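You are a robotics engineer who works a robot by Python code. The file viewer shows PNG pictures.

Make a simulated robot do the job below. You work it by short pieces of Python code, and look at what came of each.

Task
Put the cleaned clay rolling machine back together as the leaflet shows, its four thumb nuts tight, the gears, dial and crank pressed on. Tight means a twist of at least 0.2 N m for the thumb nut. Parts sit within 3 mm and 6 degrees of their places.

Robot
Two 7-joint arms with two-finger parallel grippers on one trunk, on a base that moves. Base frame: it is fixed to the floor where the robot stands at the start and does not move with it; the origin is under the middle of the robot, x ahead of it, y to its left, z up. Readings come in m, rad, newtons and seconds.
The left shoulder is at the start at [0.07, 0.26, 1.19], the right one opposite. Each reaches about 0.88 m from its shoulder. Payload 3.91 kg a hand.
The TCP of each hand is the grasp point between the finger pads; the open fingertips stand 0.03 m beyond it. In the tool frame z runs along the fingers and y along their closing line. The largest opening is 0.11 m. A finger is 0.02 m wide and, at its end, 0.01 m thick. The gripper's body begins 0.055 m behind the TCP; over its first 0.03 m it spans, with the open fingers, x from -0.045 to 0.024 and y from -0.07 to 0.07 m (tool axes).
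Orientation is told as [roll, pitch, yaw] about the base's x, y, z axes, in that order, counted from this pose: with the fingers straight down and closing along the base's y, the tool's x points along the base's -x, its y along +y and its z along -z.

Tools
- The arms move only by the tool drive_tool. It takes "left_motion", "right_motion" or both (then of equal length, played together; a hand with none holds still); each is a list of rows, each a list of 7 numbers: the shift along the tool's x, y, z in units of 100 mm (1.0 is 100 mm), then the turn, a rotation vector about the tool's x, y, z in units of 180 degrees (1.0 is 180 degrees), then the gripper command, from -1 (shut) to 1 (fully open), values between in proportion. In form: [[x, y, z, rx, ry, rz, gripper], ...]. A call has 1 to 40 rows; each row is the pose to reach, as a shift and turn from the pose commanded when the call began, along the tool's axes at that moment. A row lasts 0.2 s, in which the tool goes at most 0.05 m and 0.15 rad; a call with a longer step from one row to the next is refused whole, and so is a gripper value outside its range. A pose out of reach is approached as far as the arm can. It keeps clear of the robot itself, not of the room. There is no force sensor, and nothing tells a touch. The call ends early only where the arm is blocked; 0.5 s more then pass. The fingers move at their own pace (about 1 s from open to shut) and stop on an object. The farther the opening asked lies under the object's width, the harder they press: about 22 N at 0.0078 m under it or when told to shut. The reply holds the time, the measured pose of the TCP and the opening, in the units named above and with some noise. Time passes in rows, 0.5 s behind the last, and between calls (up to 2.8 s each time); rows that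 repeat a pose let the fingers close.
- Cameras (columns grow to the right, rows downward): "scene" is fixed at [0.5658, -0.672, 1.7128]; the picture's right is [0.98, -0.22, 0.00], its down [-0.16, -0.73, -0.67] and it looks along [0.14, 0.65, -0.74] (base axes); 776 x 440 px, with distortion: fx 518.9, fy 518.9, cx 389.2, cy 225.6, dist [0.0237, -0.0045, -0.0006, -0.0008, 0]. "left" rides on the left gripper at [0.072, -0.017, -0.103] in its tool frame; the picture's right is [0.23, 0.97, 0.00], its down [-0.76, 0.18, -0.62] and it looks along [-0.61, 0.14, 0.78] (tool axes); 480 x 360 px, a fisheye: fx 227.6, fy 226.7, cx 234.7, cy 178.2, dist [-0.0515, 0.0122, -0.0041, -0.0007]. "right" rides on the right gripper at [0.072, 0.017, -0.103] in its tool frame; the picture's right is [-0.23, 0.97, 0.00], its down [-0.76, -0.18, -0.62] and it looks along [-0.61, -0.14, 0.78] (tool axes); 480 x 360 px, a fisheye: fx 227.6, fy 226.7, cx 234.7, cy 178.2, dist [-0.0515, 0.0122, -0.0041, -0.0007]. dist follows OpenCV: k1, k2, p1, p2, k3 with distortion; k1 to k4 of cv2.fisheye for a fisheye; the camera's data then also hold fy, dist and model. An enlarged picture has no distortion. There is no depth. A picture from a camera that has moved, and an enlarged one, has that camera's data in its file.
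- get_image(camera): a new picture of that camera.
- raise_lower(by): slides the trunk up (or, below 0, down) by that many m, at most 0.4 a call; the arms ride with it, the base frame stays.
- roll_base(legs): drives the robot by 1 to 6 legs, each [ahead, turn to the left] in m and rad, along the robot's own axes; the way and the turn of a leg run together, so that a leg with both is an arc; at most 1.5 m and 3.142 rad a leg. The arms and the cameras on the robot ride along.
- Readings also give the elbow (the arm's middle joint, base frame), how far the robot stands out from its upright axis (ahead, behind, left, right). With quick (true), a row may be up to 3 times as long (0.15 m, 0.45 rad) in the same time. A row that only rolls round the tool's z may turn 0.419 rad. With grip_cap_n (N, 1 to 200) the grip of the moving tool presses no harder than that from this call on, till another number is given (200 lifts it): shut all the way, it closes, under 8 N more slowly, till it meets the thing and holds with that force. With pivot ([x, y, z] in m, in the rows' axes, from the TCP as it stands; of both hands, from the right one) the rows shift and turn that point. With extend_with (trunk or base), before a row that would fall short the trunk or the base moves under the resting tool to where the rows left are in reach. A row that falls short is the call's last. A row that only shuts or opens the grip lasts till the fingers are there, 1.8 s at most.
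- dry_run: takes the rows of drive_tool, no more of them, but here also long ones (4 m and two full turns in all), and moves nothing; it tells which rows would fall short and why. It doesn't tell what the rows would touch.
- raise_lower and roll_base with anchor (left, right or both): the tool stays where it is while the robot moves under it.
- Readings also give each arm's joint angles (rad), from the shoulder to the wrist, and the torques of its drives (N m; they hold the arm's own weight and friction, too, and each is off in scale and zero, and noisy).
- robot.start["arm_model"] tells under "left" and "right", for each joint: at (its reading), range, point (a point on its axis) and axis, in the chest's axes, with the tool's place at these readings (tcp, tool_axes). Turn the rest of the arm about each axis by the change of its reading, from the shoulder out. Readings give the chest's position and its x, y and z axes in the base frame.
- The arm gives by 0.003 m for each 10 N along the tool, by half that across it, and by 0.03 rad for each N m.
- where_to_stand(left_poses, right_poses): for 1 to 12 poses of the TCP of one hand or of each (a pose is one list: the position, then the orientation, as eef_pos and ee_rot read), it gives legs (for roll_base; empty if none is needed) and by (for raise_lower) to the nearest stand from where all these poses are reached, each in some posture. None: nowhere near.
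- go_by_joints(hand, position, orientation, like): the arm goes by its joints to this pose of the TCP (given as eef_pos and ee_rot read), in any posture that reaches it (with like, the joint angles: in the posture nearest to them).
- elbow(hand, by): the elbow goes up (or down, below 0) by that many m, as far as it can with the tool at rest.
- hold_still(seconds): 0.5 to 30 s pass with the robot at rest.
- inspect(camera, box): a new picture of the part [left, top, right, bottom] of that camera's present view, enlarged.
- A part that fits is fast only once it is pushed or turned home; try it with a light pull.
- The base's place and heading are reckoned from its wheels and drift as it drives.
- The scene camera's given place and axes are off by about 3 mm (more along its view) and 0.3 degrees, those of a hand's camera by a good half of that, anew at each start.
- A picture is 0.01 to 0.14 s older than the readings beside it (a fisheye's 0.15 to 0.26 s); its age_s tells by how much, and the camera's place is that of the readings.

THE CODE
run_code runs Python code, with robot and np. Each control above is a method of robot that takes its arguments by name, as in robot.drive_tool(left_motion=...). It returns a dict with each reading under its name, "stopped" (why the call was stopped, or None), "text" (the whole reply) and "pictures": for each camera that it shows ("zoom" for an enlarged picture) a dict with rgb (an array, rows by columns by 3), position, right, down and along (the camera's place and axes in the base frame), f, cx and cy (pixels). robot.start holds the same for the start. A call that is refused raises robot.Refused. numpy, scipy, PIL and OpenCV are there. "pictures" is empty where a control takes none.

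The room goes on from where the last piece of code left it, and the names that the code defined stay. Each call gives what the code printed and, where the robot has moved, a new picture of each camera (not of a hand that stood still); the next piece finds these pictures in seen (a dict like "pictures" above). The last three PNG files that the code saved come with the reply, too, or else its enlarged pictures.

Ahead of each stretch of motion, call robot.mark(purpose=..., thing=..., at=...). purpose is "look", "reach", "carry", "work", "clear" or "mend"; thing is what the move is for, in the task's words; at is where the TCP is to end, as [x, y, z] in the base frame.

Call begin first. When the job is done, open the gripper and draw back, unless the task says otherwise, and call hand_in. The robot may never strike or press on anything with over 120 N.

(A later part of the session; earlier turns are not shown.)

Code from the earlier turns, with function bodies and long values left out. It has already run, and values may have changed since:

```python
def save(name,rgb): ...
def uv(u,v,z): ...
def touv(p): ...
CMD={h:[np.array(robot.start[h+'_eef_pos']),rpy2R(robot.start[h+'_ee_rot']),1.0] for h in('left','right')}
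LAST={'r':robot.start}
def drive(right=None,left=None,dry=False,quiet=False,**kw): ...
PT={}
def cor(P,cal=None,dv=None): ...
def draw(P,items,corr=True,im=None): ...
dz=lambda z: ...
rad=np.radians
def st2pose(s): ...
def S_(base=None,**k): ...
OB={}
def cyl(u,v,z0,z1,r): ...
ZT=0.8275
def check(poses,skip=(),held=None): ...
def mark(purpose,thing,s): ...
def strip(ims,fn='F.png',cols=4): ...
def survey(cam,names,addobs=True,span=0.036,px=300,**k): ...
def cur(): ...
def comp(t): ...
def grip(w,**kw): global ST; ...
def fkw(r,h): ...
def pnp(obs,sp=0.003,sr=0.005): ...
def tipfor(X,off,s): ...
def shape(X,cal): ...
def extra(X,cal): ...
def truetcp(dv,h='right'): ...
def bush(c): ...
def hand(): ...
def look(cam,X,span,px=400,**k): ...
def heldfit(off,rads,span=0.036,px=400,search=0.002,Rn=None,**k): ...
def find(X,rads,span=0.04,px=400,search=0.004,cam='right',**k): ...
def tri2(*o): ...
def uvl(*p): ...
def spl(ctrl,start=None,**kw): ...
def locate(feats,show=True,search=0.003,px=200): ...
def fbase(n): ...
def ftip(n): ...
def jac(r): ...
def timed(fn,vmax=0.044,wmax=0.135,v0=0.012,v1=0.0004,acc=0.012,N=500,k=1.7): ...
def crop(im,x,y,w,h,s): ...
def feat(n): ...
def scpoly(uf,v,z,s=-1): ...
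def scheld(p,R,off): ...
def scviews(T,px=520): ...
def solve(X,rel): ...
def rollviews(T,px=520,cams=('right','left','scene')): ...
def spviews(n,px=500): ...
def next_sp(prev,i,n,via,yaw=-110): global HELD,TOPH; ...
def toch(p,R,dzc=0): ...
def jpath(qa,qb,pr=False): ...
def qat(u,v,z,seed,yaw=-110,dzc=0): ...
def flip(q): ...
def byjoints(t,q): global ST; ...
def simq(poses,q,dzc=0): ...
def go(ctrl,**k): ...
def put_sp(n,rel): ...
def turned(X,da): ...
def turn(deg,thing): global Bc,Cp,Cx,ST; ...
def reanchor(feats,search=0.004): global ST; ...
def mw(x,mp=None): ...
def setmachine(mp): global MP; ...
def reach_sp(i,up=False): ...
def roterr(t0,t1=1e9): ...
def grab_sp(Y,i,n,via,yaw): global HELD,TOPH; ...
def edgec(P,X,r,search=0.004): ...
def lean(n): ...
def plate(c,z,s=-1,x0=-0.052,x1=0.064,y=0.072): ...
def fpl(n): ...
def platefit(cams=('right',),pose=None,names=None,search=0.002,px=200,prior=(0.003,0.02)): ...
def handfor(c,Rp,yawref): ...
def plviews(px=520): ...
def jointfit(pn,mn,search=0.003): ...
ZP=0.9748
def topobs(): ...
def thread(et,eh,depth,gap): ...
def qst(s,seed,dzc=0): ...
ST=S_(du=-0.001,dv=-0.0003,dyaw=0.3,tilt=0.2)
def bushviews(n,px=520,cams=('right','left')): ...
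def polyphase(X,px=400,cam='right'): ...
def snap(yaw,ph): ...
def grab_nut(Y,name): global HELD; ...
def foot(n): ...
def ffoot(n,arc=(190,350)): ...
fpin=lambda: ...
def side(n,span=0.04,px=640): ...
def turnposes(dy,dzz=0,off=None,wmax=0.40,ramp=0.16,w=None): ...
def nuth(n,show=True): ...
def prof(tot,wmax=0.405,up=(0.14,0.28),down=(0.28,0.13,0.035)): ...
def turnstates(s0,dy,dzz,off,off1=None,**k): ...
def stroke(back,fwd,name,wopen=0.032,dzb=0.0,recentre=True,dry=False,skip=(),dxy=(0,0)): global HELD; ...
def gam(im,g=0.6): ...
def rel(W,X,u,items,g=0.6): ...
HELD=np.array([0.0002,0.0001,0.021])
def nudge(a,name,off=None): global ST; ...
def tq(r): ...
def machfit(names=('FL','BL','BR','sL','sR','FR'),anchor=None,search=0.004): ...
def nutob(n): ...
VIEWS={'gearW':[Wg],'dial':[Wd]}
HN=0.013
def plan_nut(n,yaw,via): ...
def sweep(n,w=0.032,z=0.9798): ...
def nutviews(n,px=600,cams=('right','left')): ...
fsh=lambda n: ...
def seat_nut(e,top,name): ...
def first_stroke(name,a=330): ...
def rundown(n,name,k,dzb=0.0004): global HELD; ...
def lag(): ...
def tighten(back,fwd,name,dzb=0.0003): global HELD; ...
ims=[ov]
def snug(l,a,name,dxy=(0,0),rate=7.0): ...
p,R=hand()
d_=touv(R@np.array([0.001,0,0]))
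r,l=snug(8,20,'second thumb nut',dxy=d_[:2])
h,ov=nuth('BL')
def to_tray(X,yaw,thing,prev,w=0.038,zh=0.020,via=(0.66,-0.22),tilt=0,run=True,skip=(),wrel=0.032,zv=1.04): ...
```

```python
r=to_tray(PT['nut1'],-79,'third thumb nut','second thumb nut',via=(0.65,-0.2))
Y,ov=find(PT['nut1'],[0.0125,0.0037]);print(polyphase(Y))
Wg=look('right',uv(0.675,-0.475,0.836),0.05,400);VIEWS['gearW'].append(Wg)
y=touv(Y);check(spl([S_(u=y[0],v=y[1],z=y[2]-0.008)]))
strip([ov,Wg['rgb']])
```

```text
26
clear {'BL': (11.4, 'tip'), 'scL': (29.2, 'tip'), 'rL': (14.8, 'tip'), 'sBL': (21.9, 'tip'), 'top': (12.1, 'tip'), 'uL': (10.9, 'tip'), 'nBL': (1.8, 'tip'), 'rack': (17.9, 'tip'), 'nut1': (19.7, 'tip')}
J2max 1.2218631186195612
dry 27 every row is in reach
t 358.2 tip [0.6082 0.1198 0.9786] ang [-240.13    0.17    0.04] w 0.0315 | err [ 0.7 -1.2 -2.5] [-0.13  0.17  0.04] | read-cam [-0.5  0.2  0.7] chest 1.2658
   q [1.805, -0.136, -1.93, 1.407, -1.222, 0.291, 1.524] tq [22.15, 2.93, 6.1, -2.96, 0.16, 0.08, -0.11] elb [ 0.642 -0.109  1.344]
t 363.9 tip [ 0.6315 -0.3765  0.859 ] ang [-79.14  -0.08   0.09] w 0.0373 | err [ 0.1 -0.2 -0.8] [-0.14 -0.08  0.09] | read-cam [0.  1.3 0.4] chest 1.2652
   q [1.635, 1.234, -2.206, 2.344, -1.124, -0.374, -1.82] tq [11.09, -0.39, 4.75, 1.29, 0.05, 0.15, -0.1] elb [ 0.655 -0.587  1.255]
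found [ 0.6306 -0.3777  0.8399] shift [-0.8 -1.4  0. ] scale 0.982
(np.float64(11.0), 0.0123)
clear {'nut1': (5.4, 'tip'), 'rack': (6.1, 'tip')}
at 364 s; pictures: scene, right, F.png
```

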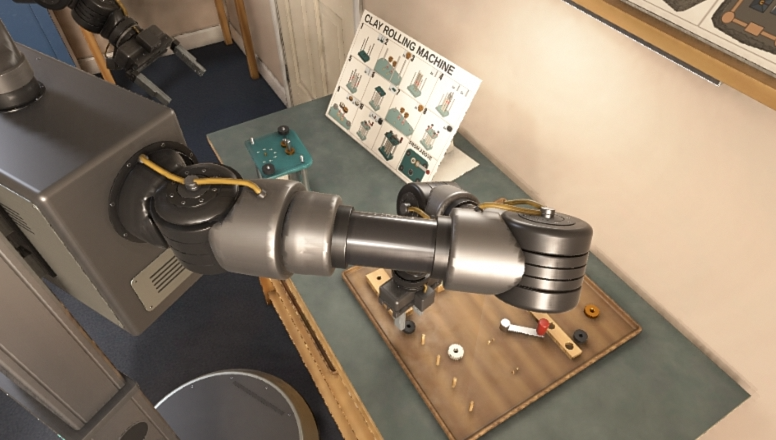

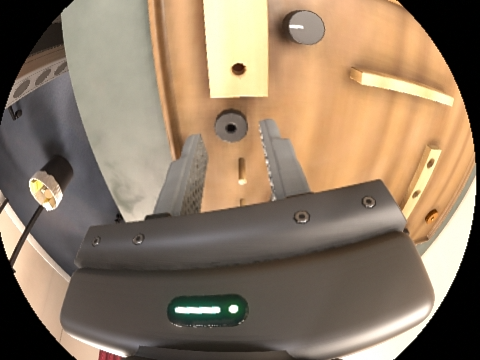

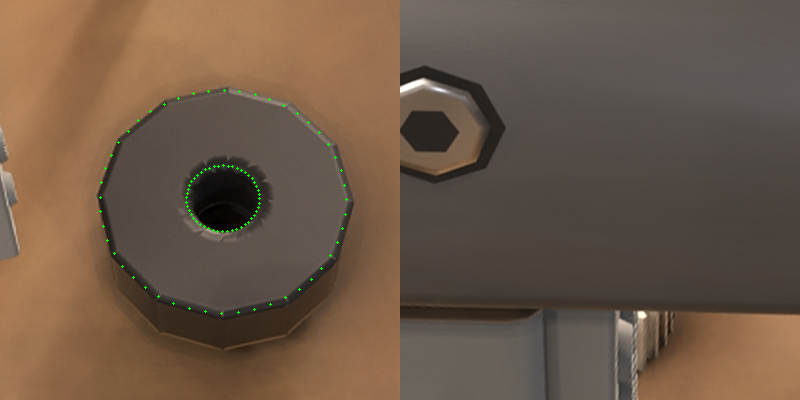

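```python
ov=grab_nut(Y,'nut1')
mp=machfit(anchor=('BL',np.array([0.6075,0.1208])));setmachine(mp);topobs();nutob('BL');nutob('FR')
hv,ctrl,ps=plan_nut('FL',25,(0.95,0.61,-0.17))
```

```text
t 365.2 tip [ 0.6298 -0.3771  0.8312] ang [-79.08   0.03   0.11] w 0.0373 | err [-0.8  0.7 -0.7] [-0.08  0.03  0.11] | read-cam [ 0.6 -1.9  0.6] chest 1.2659
   q [1.461, 1.236, -2.105, 2.279, -1.082, -0.428, -1.892] tq [10.08, 1.94, 4.54, 1.75, 0.23, 0.0, -0.09] elb [ 0.653 -0.588  1.232]
t 366.0 tip [ 0.6297 -0.377   0.8312] ang [-79.07   0.03   0.11] w 0.0243 | err [-0.9  0.7 -0.7] [-0.07  0.03  0.11] | read-cam [ 0.7 -1.9  0.5] chest 1.2659
   q [1.461, 1.236, -2.105, 2.279, -1.08, -0.428, -1.894] tq [10.56, 2.2, 4.6, 1.57, 0.13, 0.09, -0.03] elb [ 0.653 -0.588  1.232]
held [ 0.39  0.23 22.  ] was [-0. -0. 22.] scale 1.005
mp [0.5684 0.0685] -2.33158827089994 cam [-0.1  1.7 -0.1] res [-0.1 -0.4 -0.4 -0.1  0.   0.2  0.8 -0.2 -0.1  2.3 -0.  -0.5 -0.   1.4 -0.1  0.1  0.4]
machine [0.5684 0.0685] -2.33158827089994
20
clear {'rack': (7.1, 'tip'), 'pegs': (24.9, 'held'), 'top': (17.6, 'held'), 'FL': (1.3, 'held'), 'sFL': (26.6, 'held')}
J2max 1.24889821991333 end [ 2.11 -0.33 -2.27  1.64 -0.65  0.45 -2.65  0.  ]
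dry 20 right hand would fall short: row 5, 6, 7, 8, 9 (row 5: joint 3, 4 at its end (1 is at the shoulder); short by 0.039 m and 0.122 rad; another posture of the arm reaches the last pose; with extend_with the robot looks for a place from which the rows are in reach)
at 366 s; pictures: scene, right, G.png
```

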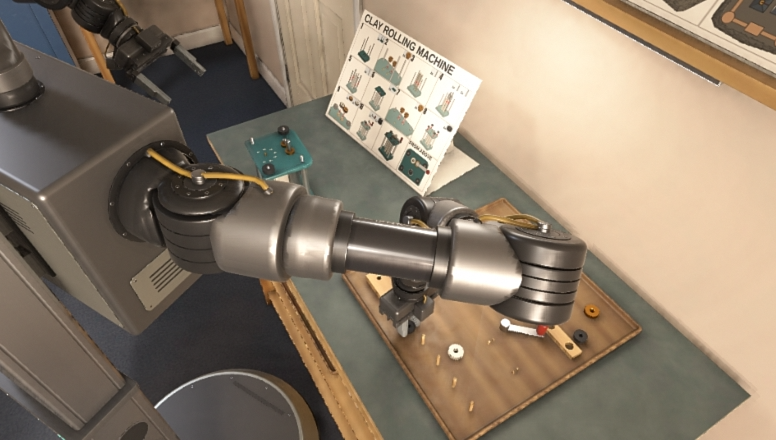

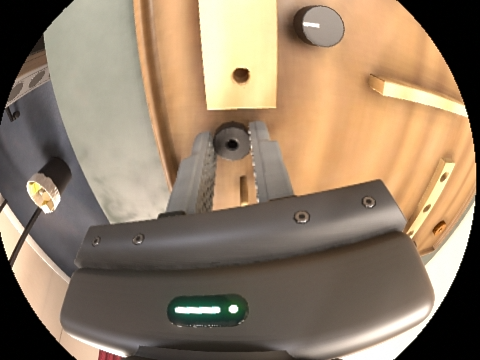

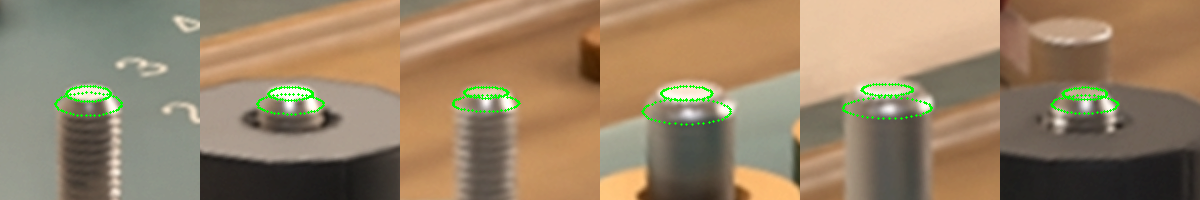

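```python
def plan_nut(n,yaw,c1,c2,gap=0.005):
    hv=tipfor(PT[n]+dz(HN+gap),HELD,S_(yaw=yaw,tilt=0));y0=ST[3]
    ctrl=[S_(dz=0.05)]+[S_(p=c1,yaw=y0+(yaw-y0)*0.2),S_(p=c2,yaw=y0+(yaw-y0)*0.65,tilt=0),S_(hv,dv=-0.02,z=1.06,yaw=yaw-3),hv]
    ps=spl(ctrl);print(len(ps));check(ps,held=(HELD,HELD+[0,0,0.003],0.013,0.025))
    q=simq(ps,LAST['r']['right_joint angles']);print('J2max',q[:,1].max(),'J4max',q[:,3].max(),'end',np.round(q[-1],2));d=drive(right=ps,dry=True)
    return hv,ctrl,ps
hv,ctrl,ps=plan_nut('FL',25,(0.68,-0.28,0.94),(0.66,-0.09,1.05))
```

```text
20
clear {'rack': (6.8, 'tip'), 'pegs': (25.2, 'held'), 'top': (17.6, 'held'), 'sFL': (26.6, 'held'), 'FL': (1.3, 'held')}
J2max 1.235070260382941 J4max 2.350720850639297 end [ 1.82 -0.2  -1.86  1.56 -1.23  0.25 -2.89  0.  ]
dry 20 every row is in reach
at 366 s; pictures: scene
```

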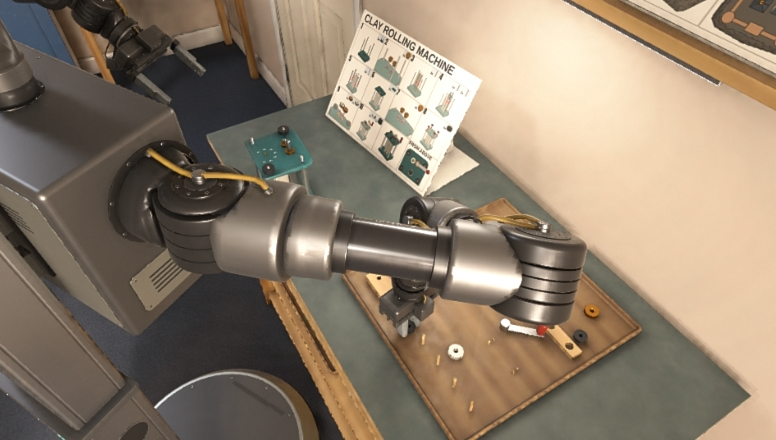

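```python
ex=[st2pose(S_(hv,dz=-0.018))]+[st2pose(S_(hv,dz=-0.019,dyaw=-a)) for a in(55,110,165,220,275,330,220,110,0)]
d=drive(right=ps+ex,dry=True);assert 'every row' in d['text']
mark('carry','third thumb nut',hv);r=go(ctrl,poses=ps)
Ws=nutviews('FL')
pt,Rt,ims=locate([ftip('FR'),fpin(),ffoot('FL'),fsh('sL')],search=0.004)
print('nut-rod by PnP',np.round(touv(pt+Rt@HELD-PT['FL'])*1000,2));strip(ims,'G.png',6)
```

```text
dry 30 every row is in reach
t 370.3 tip [0.5336 0.1257 0.9983] ang [24.91 -0.03  0.21] w 0.0243 | err [-0.5  1.7 -2. ] [-0.09 -0.03  0.21] | read-cam [1.4 0.1 0.4] chest 1.2657
   q [1.899, -0.22, -1.918, 1.573, -1.152, 0.319, -2.85] tq [19.61, 3.4, 5.97, -3.45, 0.21, 0.12, -0.12] elb [ 0.612 -0.089  1.375]
boss [318. 296.] tip [317.9 323.6] foot [317.5 400.4]
boss [288.8 247.9] tip [288.9 303.8] foot [289.2 473.4]
true-cmd at tip [-1.29  0.8   0.94] rot [-4.2 -0.6  4.3] res [1.1 1.9 1.5 1.1]
nut-rod by PnP [-1.3   0.83 18.94]
at 370 s; pictures: scene, right, F.png, G.png
```

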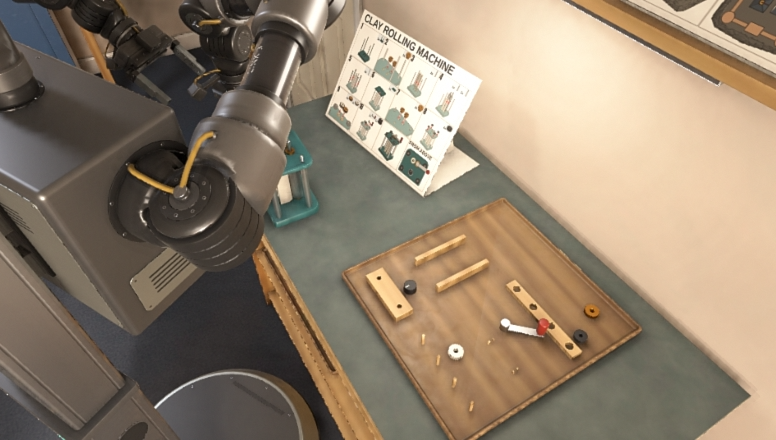

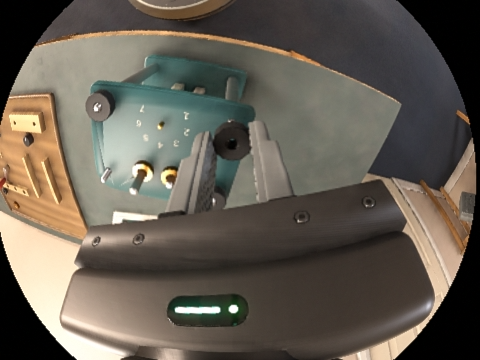

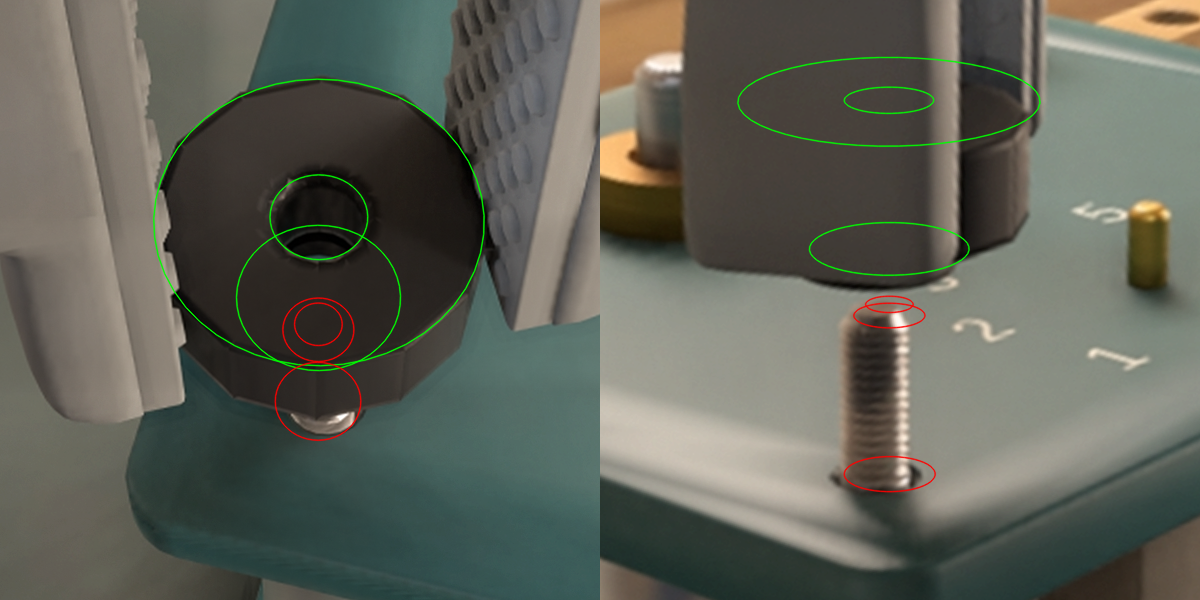

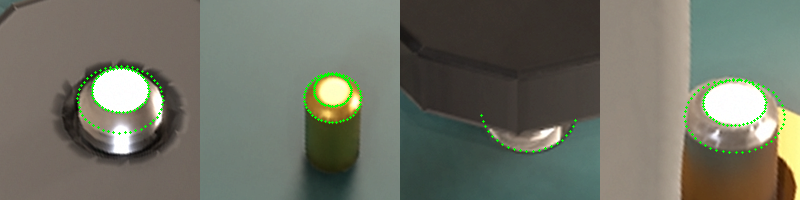

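```python
def seat_nut(e,top,name,press=0.0018):
    a=S_(d=[-e[0],-e[1],-0.001]);b=S_(a,z=ST[2]-(top-0.0015)-press)
    mark('carry',name,b);return go([a,S_(a,dz=-0.001),S_(a,dz=-0.004),b],v0=0.002,acc=0.0012,vmax=0.006)
HELD,_=heldfit(HELD,[0.0125,0.0037])
r=seat_nut((-0.0009,0.0006),0.0178,'third thumb nut',press=0.0052)
heldfit(HELD,[0.0125,0.0037])
h0,ov0=nuth('FL');W,im=side('FL',px=560);strip([ov0,im])
J=jac(r);print(np.round(J[2],3))
```

```text
held [ 0.31  0.09 22.  ] was [ 0.39  0.23 22.  ] scale 0.993
t 371.8 tip [0.5327 0.1248 0.9831] ang [25.04  0.06  0.05] w 0.0243 | err [-2.3  1.4  4.3] [0.04 0.06 0.05] | read-cam [ 1.6 -0.5  0.4] chest 1.2663
   q [1.869, -0.222, -1.939, 1.567, -1.134, 0.291, -2.855] tq [14.28, 3.69, 1.58, -1.81, -0.55, -0.24, -0.02] elb [ 0.616 -0.088  1.364]
held [ 0.47  0.28 22.  ] was [ 0.31  0.09 22.  ] scale 1.007
nut top over tip mm 1.54 side mm -0.01 scale 1.002
[ 0.381  0.099  0.229 -0.089  0.    -0.001  0.   ]
at 372 s; pictures: scene, right, F.png
```

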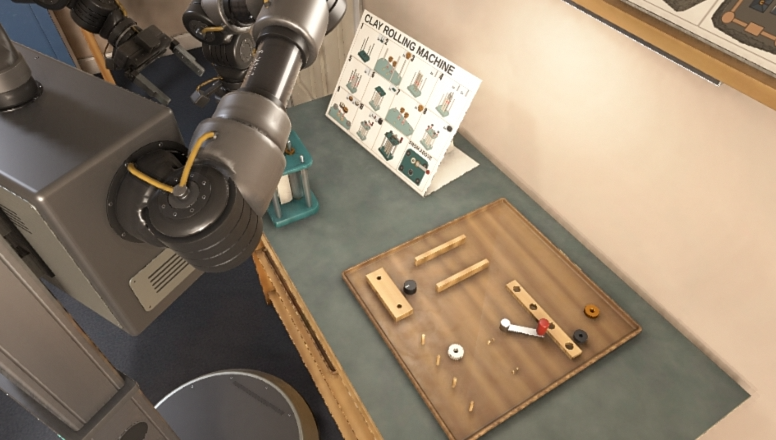

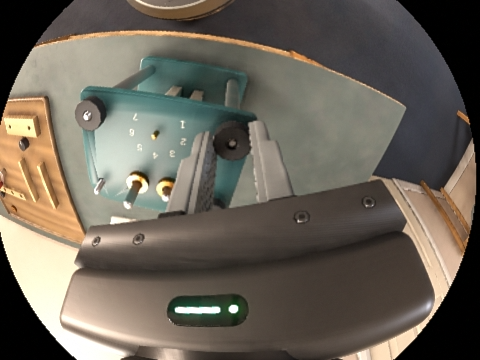

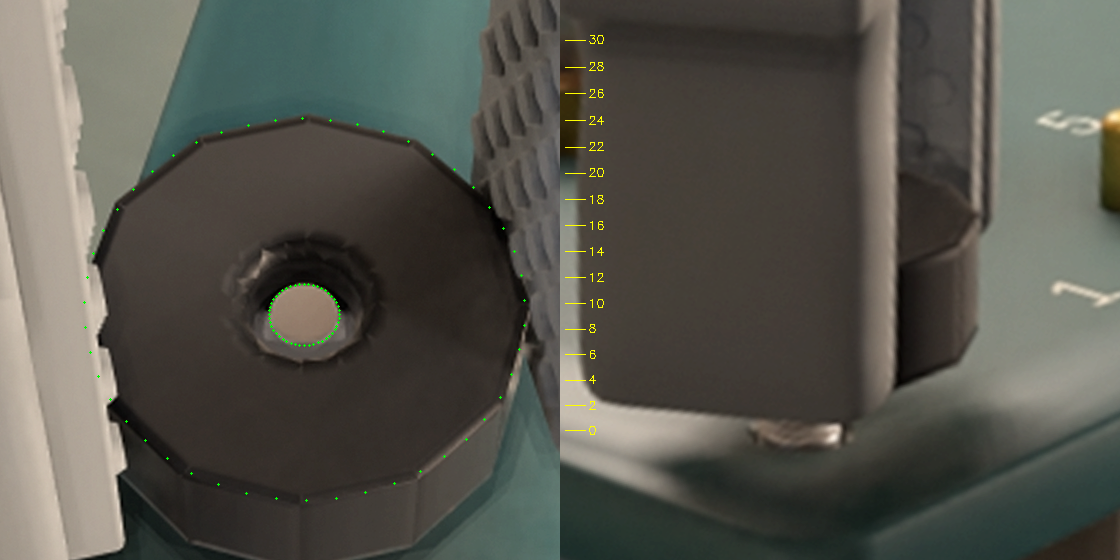

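```python
ss=turnstates(ST,-330,0.0034,HELD);mark('work','third thumb nut',ss[-1]);r=go([ss[-1]],poses=[st2pose(s) for s in ss])
h,ov=nuth('FL');assert 0.2<h<1.0
r,h=rundown('FL','third thumb nut',3,dzb=0.0005)
```

```text
t 375.7 tip [0.5335 0.1258 0.9826] ang [-304.88    0.07    0.03] w 0.0243 | err [-1.4  2.3  0.4] [0.12 0.07 0.03] | read-cam [ 1.5  0.1 -0.4] chest 1.2667
   q [1.792, -0.202, -1.834, 1.545, -1.269, 0.223, 2.855] tq [18.38, 2.59, 5.38, -2.17, -0.53, 0.42, -0.03] elb [ 0.624 -0.087  1.338]
nut top over tip mm 0.73 side mm -0.08 scale 1.002
t 384.7 tip [0.5335 0.1245 0.9799] ang [-305.46    0.09    0.04] w 0.0243 | err [-1.3  1.3 -1.9] [-0.46  0.09  0.04] | read-cam [ 0.8 -0.5 -1.2] chest 1.2669
   q [1.772, -0.197, -1.813, 1.539, -1.295, 0.206, 2.854] tq [21.24, 3.66, 6.38, -2.74, -0.95, -0.02, -0.04] elb [ 0.626 -0.089  1.332]
held [-0.52 -0.01 21.  ] was [ 0.   0.2 21. ] scale 1.002
nut top over tip mm -0.24 side mm -0.04 scale 1.005
twist 0.007
t 393.8 tip [0.5346 0.1244 0.9796] ang [-305.25    0.1    -0.15] w 0.0243 | err [-0.2  1.2 -1.7] [-0.25  0.1  -0.15] | read-cam [-0.2 -0.4 -0.9] chest 1.2656
   q [1.785, -0.199, -1.833, 1.539, -1.271, 0.222, 2.854] tq [20.27, 3.82, 6.16, -2.98, -0.46, -0.07, -0.04] elb [ 0.626 -0.09   1.334]
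held [ 0.71  0.09 21.  ] was [ 0.   0.2 21. ] scale 1.003
nut top over tip mm -1.19 side mm -0.03 scale 1.005
twist 0.007
t 402.5 tip [0.534 0.124 0.98 ] ang [-305.12    0.06   -0.1 ] w 0.0243 | err [-0.8  0.8 -1. ] [-0.12  0.06 -0.1 ] | read-cam [-0.1  0.7 -2.2] chest 1.2639
   q [1.78, -0.197, -1.822, 1.545, -1.283, 0.213, 2.855] tq [20.45, 3.92, 6.02, -3.19, -0.54, -0.42, -0.02] elb [ 0.625 -0.087  1.332]
held [ 0.21  0.25 21.  ] was [ 0.   0.2 21. ] scale 1.008
nut top over tip mm -2.4 side mm -0.02 scale 1.008
twist 0.027
at 403 s; pictures: scene, right, F.png
```

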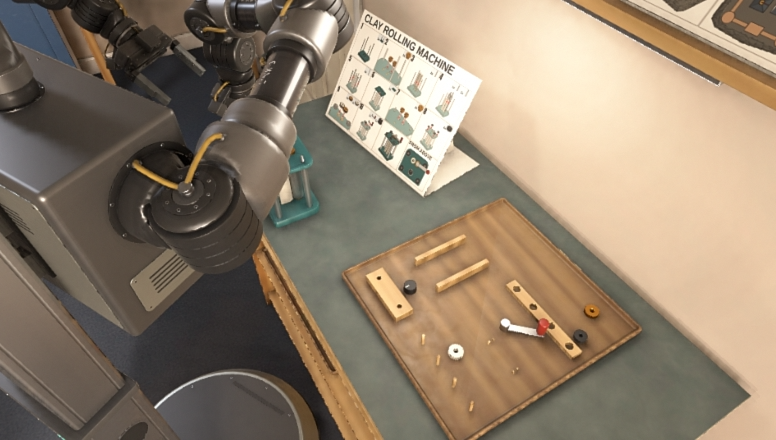

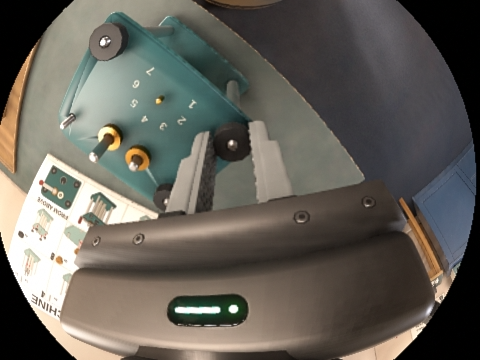

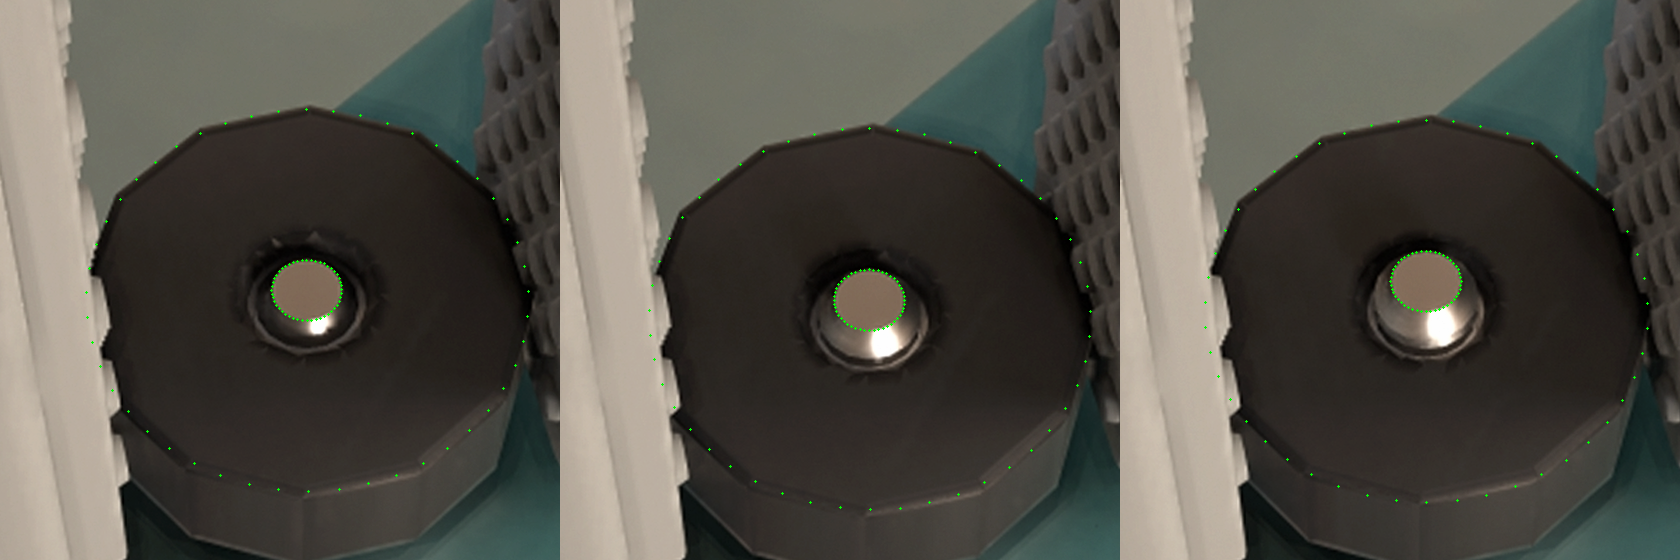

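```python
def tighten(back,fwd,name,dzb=0.0003):
    s0=S_(w=0.032);A=turnstates(s0,back,dzb,HELD);s1=S_(A[-1],w=0)
    B=turnstates(s1,-fwd,-0.0004,HELD,down=(0.3,0.22,0.17,0.15));ss=[s0]+A+[s1]+B
    mark('work',name,ss[-1]);r=go([ss[-1]],poses=[st2pose(s) for s in ss]);print('twist',round(tq(r),3),'lag',lag());return r
r=tighten(240,222,'third thumb nut')
h,ov=nuth('FL');strip([ov])
```

```text
t 409.6 tip [0.5356 0.1251 0.9792] ang [-286.89   -0.05    0.11] w 0.0244 | err [ 0.8  1.9 -1.7] [ 0.11 -0.05  0.11] | read-cam [-0.5 -0.5 -0.4] chest 1.265
   q [1.806, -0.204, -1.859, 1.55, -1.237, 0.234, 2.55] tq [19.49, 3.69, 5.59, -1.9, -0.61, 0.84, 0.19] elb [ 0.62  -0.089  1.341]
held [ 1.25  0.12 21.  ] was [ 0.   0.2 21. ] scale 0.998
twist 0.237 lag 2.0000000000001705
nut top over tip mm -2.53 side mm -0.01 scale 1.003
at 410 s; pictures: scene, right, F.png
```

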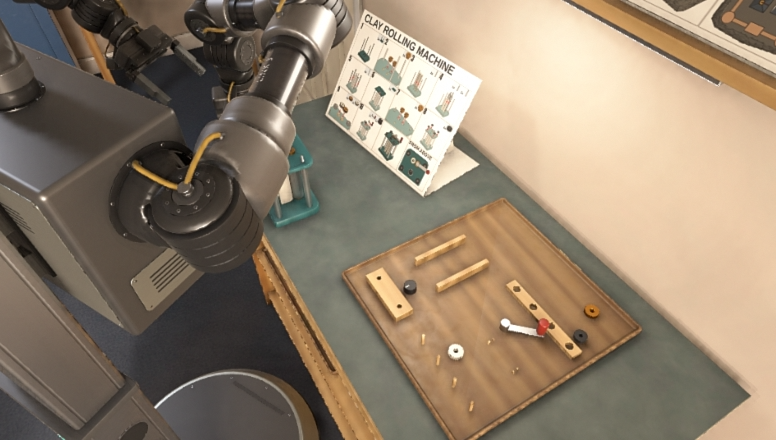

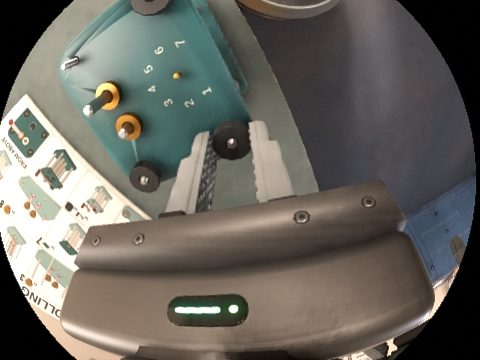

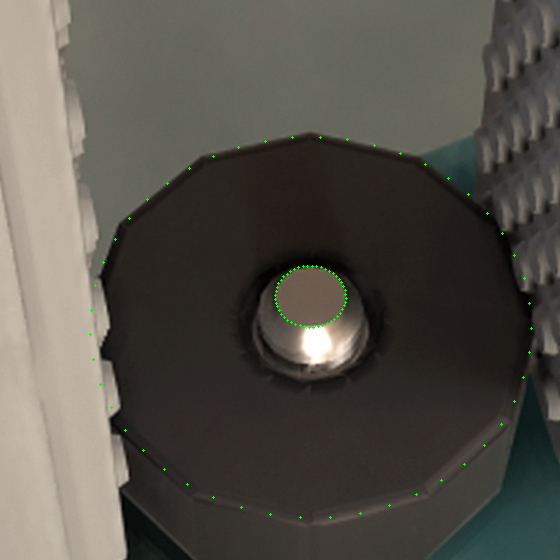

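```python
r=nudge(16,'third thumb nut');print('lag',lag());h,ov=nuth('FL');strip([ov]);nutob('FL')
to_tray(PT['nut4'],-170,'fourth thumb nut','third thumb nut',run=False,via=(0.80,-0.25),zv=1.03)
```

```text
yaw -303.0 twist 0.247 J7 2.812 w 0.0245 t 410.3 
held [ 1.05  0.15 21.  ] was [ 0.   0.2 21. ] scale 0.996
lag 3.0000000000001705
nut top over tip mm -2.45 side mm -0.1 scale 0.997
25
clear {'FL': (11.3, 'tip'), 'scL': (26.3, 'tip'), 'sFL': (21.7, 'tip'), 'top': (11.8, 'tip'), 'nFL': (2.0, 'tip'), 'nut4': (20.0, 'tip'), 'rimR': (29.7, 'tip')}
J2max 1.1548689522743631
dry 26 every row is in reach
at 410 s; pictures: scene, right, F.png
```

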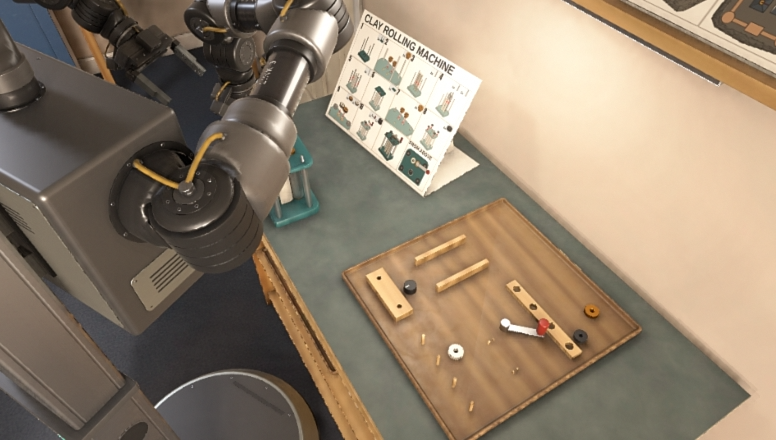

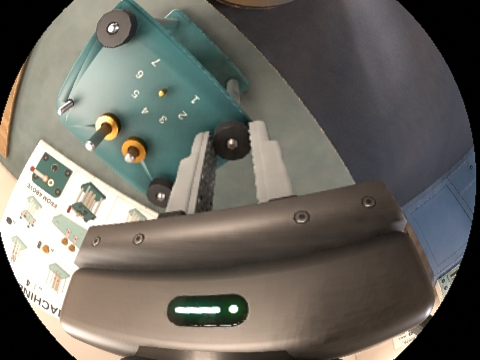

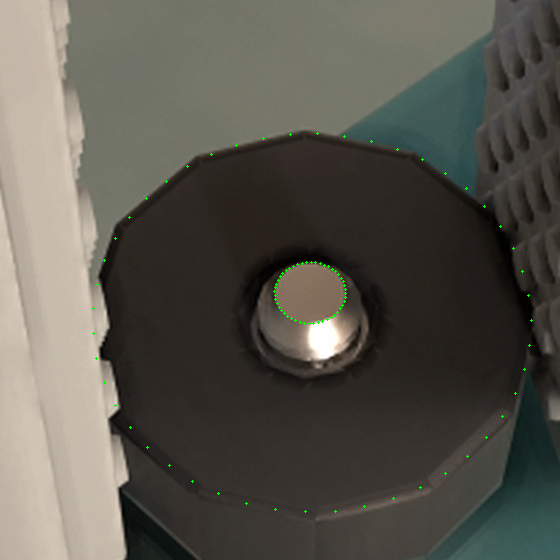

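```python
def snug(back,a,name,dxy=(0,0),rate=9.0,dzb=0):
    s0=S_(w=0.031);s1=S_(s0,dyaw=back,d=[dxy[0],dxy[1],dzb]);s2=S_(s1,w=0);n=int(np.ceil(a/rate))
    A=[s0+(s1-s0)*f for f in prof(rad(back))]
    ss=[s0]+A+[s2]+[S_(s2,dyaw=-a*k/n) for k in range(1,n+1)]
    mark('work',name,ss[-1]);r=go([ss[-1]],poses=[st2pose(s) for s in ss]);l2=lag();print('twist',round(tq(r),3),'lag',l2);return r,l2
p,R=hand();d_=touv(R@np.array([0.0005,0,0]))
r,l=snug(34,26,'third thumb nut',dxy=d_[:2]);h,ov=nuth('FL');strip([ov])
```

```text
t 413.7 tip [0.5331 0.1229 0.9794] ang [-294.74    0.39   -0.09] w 0.0245 | err [-1.4  0.1 -1.4] [ 0.26  0.39 -0.09] | read-cam [ 0.8 -2.   0.2] chest 1.2654
   q [1.789, -0.201, -1.84, 1.545, -1.265, 0.227, 2.676] tq [19.82, 3.09, 6.62, -2.73, -0.03, -0.04, 0.16] elb [ 0.626 -0.09   1.338]
held [-1.21  0.11 21.  ] was [ 0.   0.2 21. ] scale 0.981
twist 0.207 lag 9.00000000000017
nut top over tip mm -2.7 side mm -0.11 scale 0.992
at 414 s; pictures: scene, right, F.png
```

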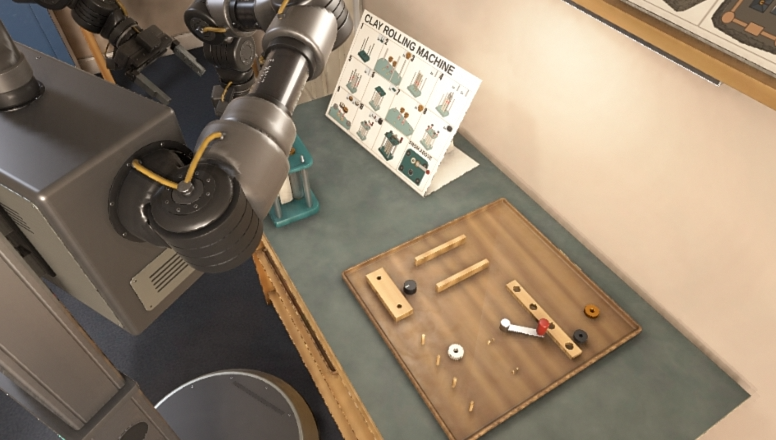

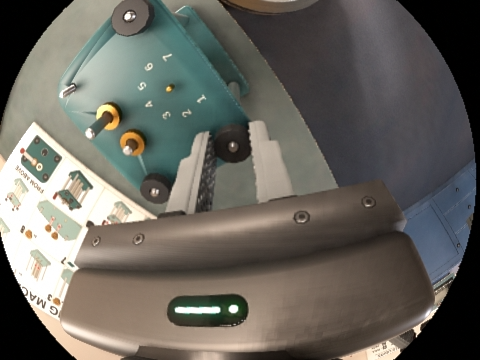

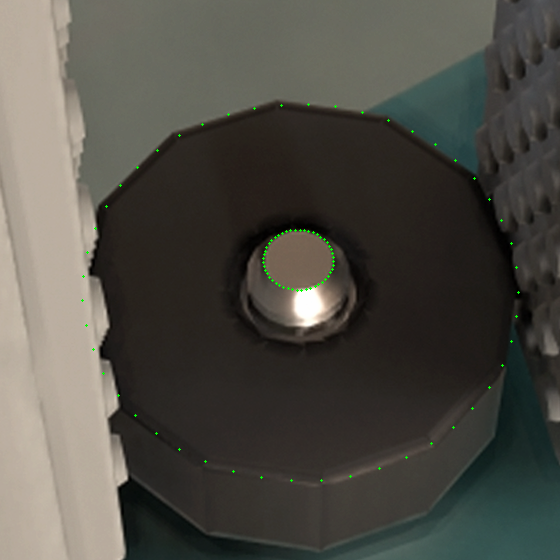

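```python
NPH={'FL':(ST[3]+9+1)%30,'BL':(-240+23+1)%30,'FR':(-223+9.5+1)%30}
r=to_tray(PT['nut4'],-170,'fourth thumb nut','third thumb nut',via=(0.80,-0.25),zv=1.03)
Y,ov=find(PT['nut4'],[0.0125,0.0037]);print(polyphase(Y))
Wb=look('right',PT['gearB'],0.045,400);Wh=look('right',(PT['hub']+uv(0.838,-0.516,0.86))/2,0.13,400);Wg=look('right',uv(0.675,-0.475,0.836),0.05,400)
VIEWS['gearB']=[Wb];VIEWS['hub']=[Wh];VIEWS['gearW']=[VIEWS['gearW'][0],Wg]
strip([ov,Wb['rgb'],Wh['rgb'],Wg['rgb']])
```

```text
25
clear {'FL': (11.5, 'tip'), 'scL': (27.1, 'tip'), 'sFL': (21.6, 'tip'), 'top': (11.7, 'tip'), 'nFL': (1.8, 'tip'), 'nut4': (20.0, 'tip'), 'rimR': (29.7, 'tip')}
J2max 1.1472117217416486
dry 26 every row is in reach
t 414.7 tip [0.5339 0.123  0.9791] ang [-294.87    0.39   -0.09] w 0.0314 | err [-0.7  0.2 -1.7] [ 0.13  0.39 -0.09] | read-cam [ 1.1 -1.4 -0.5] chest 1.2654
   q [1.789, -0.201, -1.84, 1.543, -1.265, 0.227, 2.676] tq [19.97, 2.26, 6.59, -2.49, 0.09, 0.1, -0.05] elb [ 0.627 -0.091  1.336]
t 420.2 tip [ 0.9005 -0.5612  0.8601] ang [-169.99    0.09   -0.33] w 0.0375 | err [-0.   0.5  0.2] [ 0.01  0.09 -0.33] | read-cam [ 0.5 -1.2 -1.7] chest 1.2587
   q [1.644, 1.133, -2.272, 0.988, -1.037, 0.353, -1.309] tq [15.66, -1.05, 4.43, -3.35, 0.17, -0.02, 0.0] elb [ 0.677 -0.558  1.25 ]
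found [ 0.9024 -0.5618  0.8399] shift [ 2.  -0.1  0. ] scale 0.994
(np.float64(11.0), 0.0123)
at 420 s; pictures: scene, right, F.png
```

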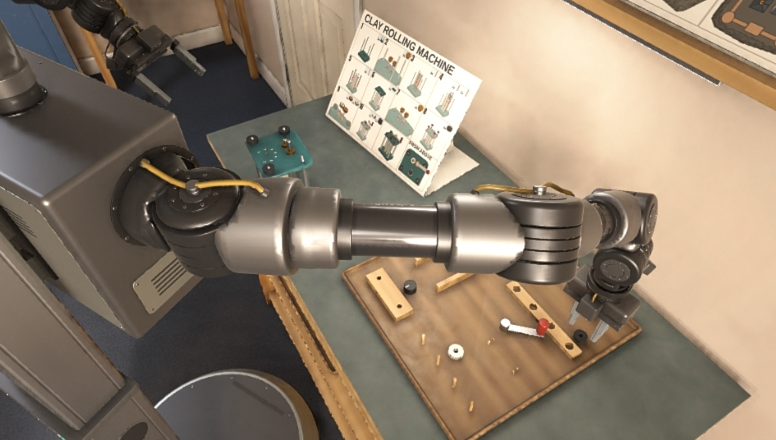

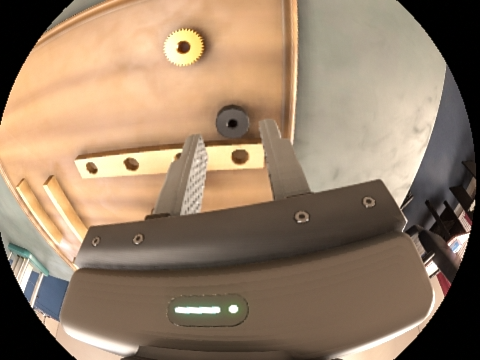

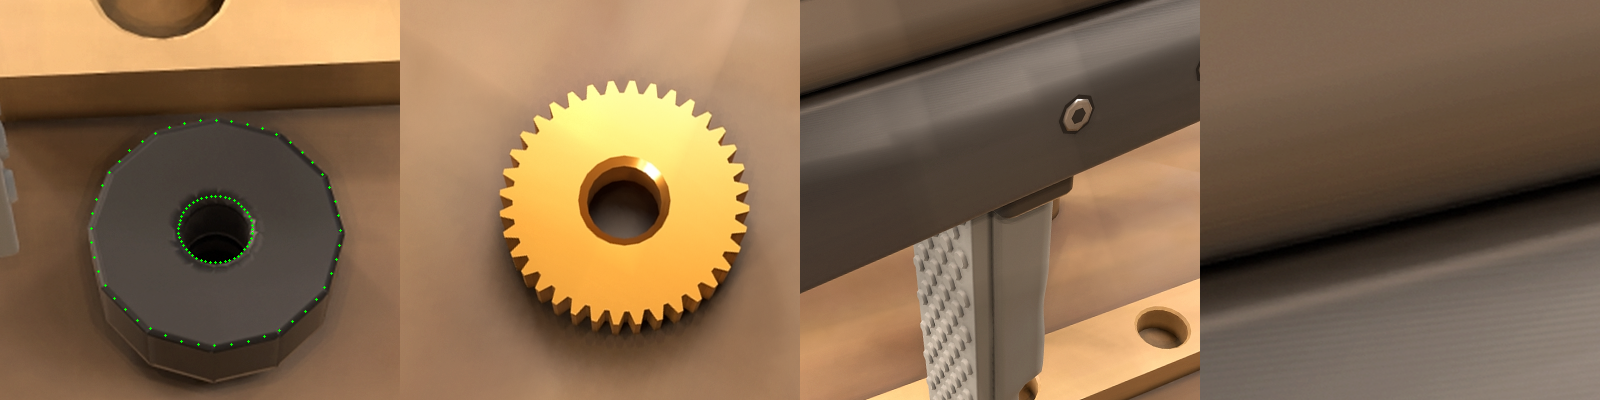

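```python
Yn4=Y.copy()
P=look('right',Y,0.09,700);Q=cor(P)
y=touv(Y);s=S_(u=y[0],v=y[1],z=y[2]-0.008,yaw=-169);p,R,_=st2pose(s)
its=[]
for sg in(1,-1):
    c=np.array([[-.01,.019],[.01,.019],[.01,.029],[-.01,.029],[-.01,.019]])*[1,sg];X=np.array([p+R@[a,b,0.03] for a,b in c]);X[:,2]=ZT;its.append(X)
save('F.png',draw(P,its))
Wb=look('right',PT['gearB'],0.04,700);save('G.png',Wb['rgb']);VIEWS['gearB']=[Wb]
```

```text
at 420 s; pictures: F.png, G.png
```

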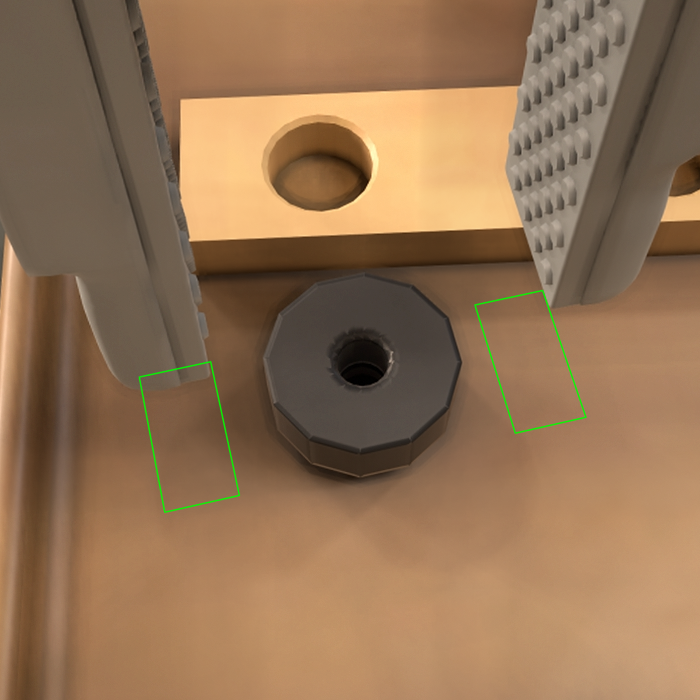

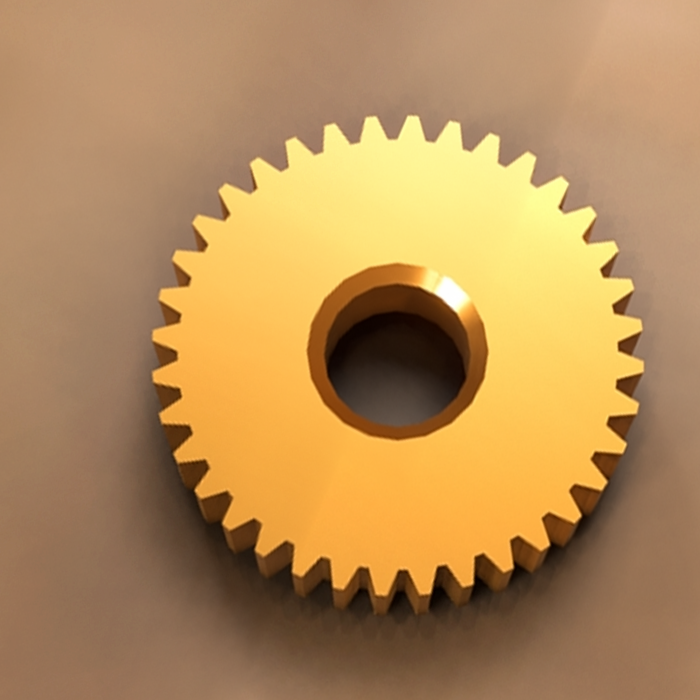

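```python
ov=grab_nut(Yn4,'nut4')
mp=machfit(anchor=('FL',np.array([0.5338,0.1238])));setmachine(mp);topobs();[nutob(n) for n in('BL','FR','FL')]
for n in('uL','uR'):
    a=touv(PT['bL' if n=='uL' else 'bR']);OB[n]=cyl(a[0],a[1],ZP,0.9804,0.010)
hv,ctrl,ps=plan_nut('BR',22,(0.86,-0.48,0.97),(0.72,-0.2,1.05))
ex=[st2pose(S_(hv,dz=-0.018))]+[st2pose(S_(hv,dz=-0.019,dyaw=-a)) for a in(55,110,165,220,275,330,220,110,0)]
d=drive(right=ps+ex,dry=True)
```

```text
t 421.3 tip [ 0.9017 -0.5611  0.8334] ang [-169.22    0.02   -0.35] w 0.0375 | err [-0.7  0.6  1.5] [-0.22  0.02 -0.35] | read-cam [ 1.5 -1.4 -1.7] chest 1.2591
   q [1.492, 1.108, -2.138, 0.899, -1.026, 0.344, -1.365] tq [15.09, 1.94, 3.94, -3.68, 0.22, 0.06, -0.02] elb [ 0.684 -0.549  1.228]
t 422.1 tip [ 0.9016 -0.5612  0.8333] ang [-169.21    0.01   -0.35] w 0.0241 | err [-0.8  0.5  1.4] [-0.21  0.01 -0.35] | read-cam [ 1.6 -1.6 -1.7] chest 1.2591
   q [1.492, 1.107, -2.138, 0.897, -1.026, 0.346, -1.367] tq [15.65, 2.06, 4.02, -3.52, 0.2, 0.08, -0.06] elb [ 0.679 -0.548  1.228]
held [-0.62  0.18 22.  ] was [ 0.  0. 22.] scale 0.992
mp [0.5681 0.0681] -2.943933913149912 cam [ 0.5  1.1 -0.2] res [-0.4  0.3 -0.   0.5 -0.2 -0.3  0.8 -0.5 -0.2  2.4  0.2 -1.7  0.4  1.  -0.1  0.2  0.2]
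machine [0.5681 0.0681] -2.943933913149912
30
clear {'rimR': (21.3, 'tip'), 'top': (17.6, 'held'), 'BR': (1.3, 'held'), 'sBR': (26.6, 'held'), 'uR': (21.9, 'tip'), 'rR': (15.0, 'tip')}
J2max 1.2233741489547691 J4max 2.1210037252495955 end [ 1.86  0.13 -1.92  1.9  -1.18  0.18 -2.85  0.  ]
dry 30 every row is in reach
dry 40 every row is in reach
at 422 s; pictures: scene, right, G.png
```

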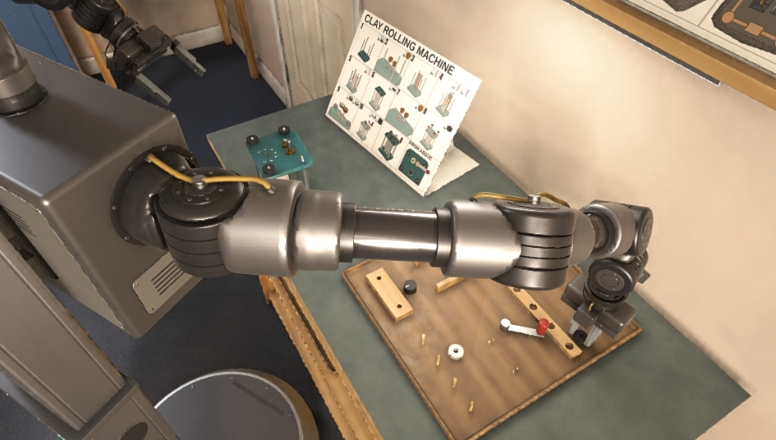

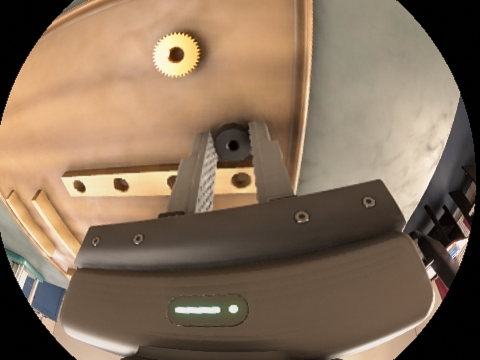

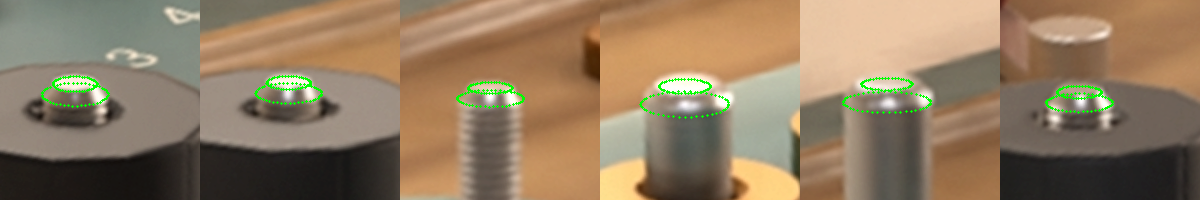

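```python
VIEWS['gearB'].append(look('right',PT['gearB'],0.04,700))
mark('carry','fourth thumb nut',hv);r=go(ctrl,poses=ps)
Ws=nutviews('BR')
pt,Rt,ims=locate([ftip('FR'),ftip('FL'),fpin(),ffoot('BR'),fsh('sR')],search=0.004)
print('nut-rod by PnP',np.round(touv(pt+Rt@HELD-PT['BR'])*1000,2));strip(ims,'G.png',6)
```

```text
t 428.4 tip [0.6014 0.0124 0.998 ] ang [21.71 -0.05  0.24] w 0.0241 | err [-0.4  0.5 -2.3] [-0.29 -0.05  0.24] | read-cam [-0.2 -1.3 -0.7] chest 1.2597
   q [1.943, 0.113, -1.977, 1.913, -1.115, 0.234, -2.82] tq [20.17, 1.3, 6.06, -2.98, 0.14, 0.0, -0.03] elb [ 0.681 -0.196  1.386]
boss [318.  295.8] tip [317.9 323.8] foot [317.6 401.4]
boss [289.1 249.3] tip [289.2 307.1] foot [289.4 484.1]
true-cmd at tip [-1.39 -1.39 -1.13] rot [  3.5 -10.7  -2.8] res [2.3 1.4 1.9 2.6 2.5]
nut-rod by PnP [-1.47 -1.43 16.89]
at 428 s; pictures: scene, right, F.png, G.png
```

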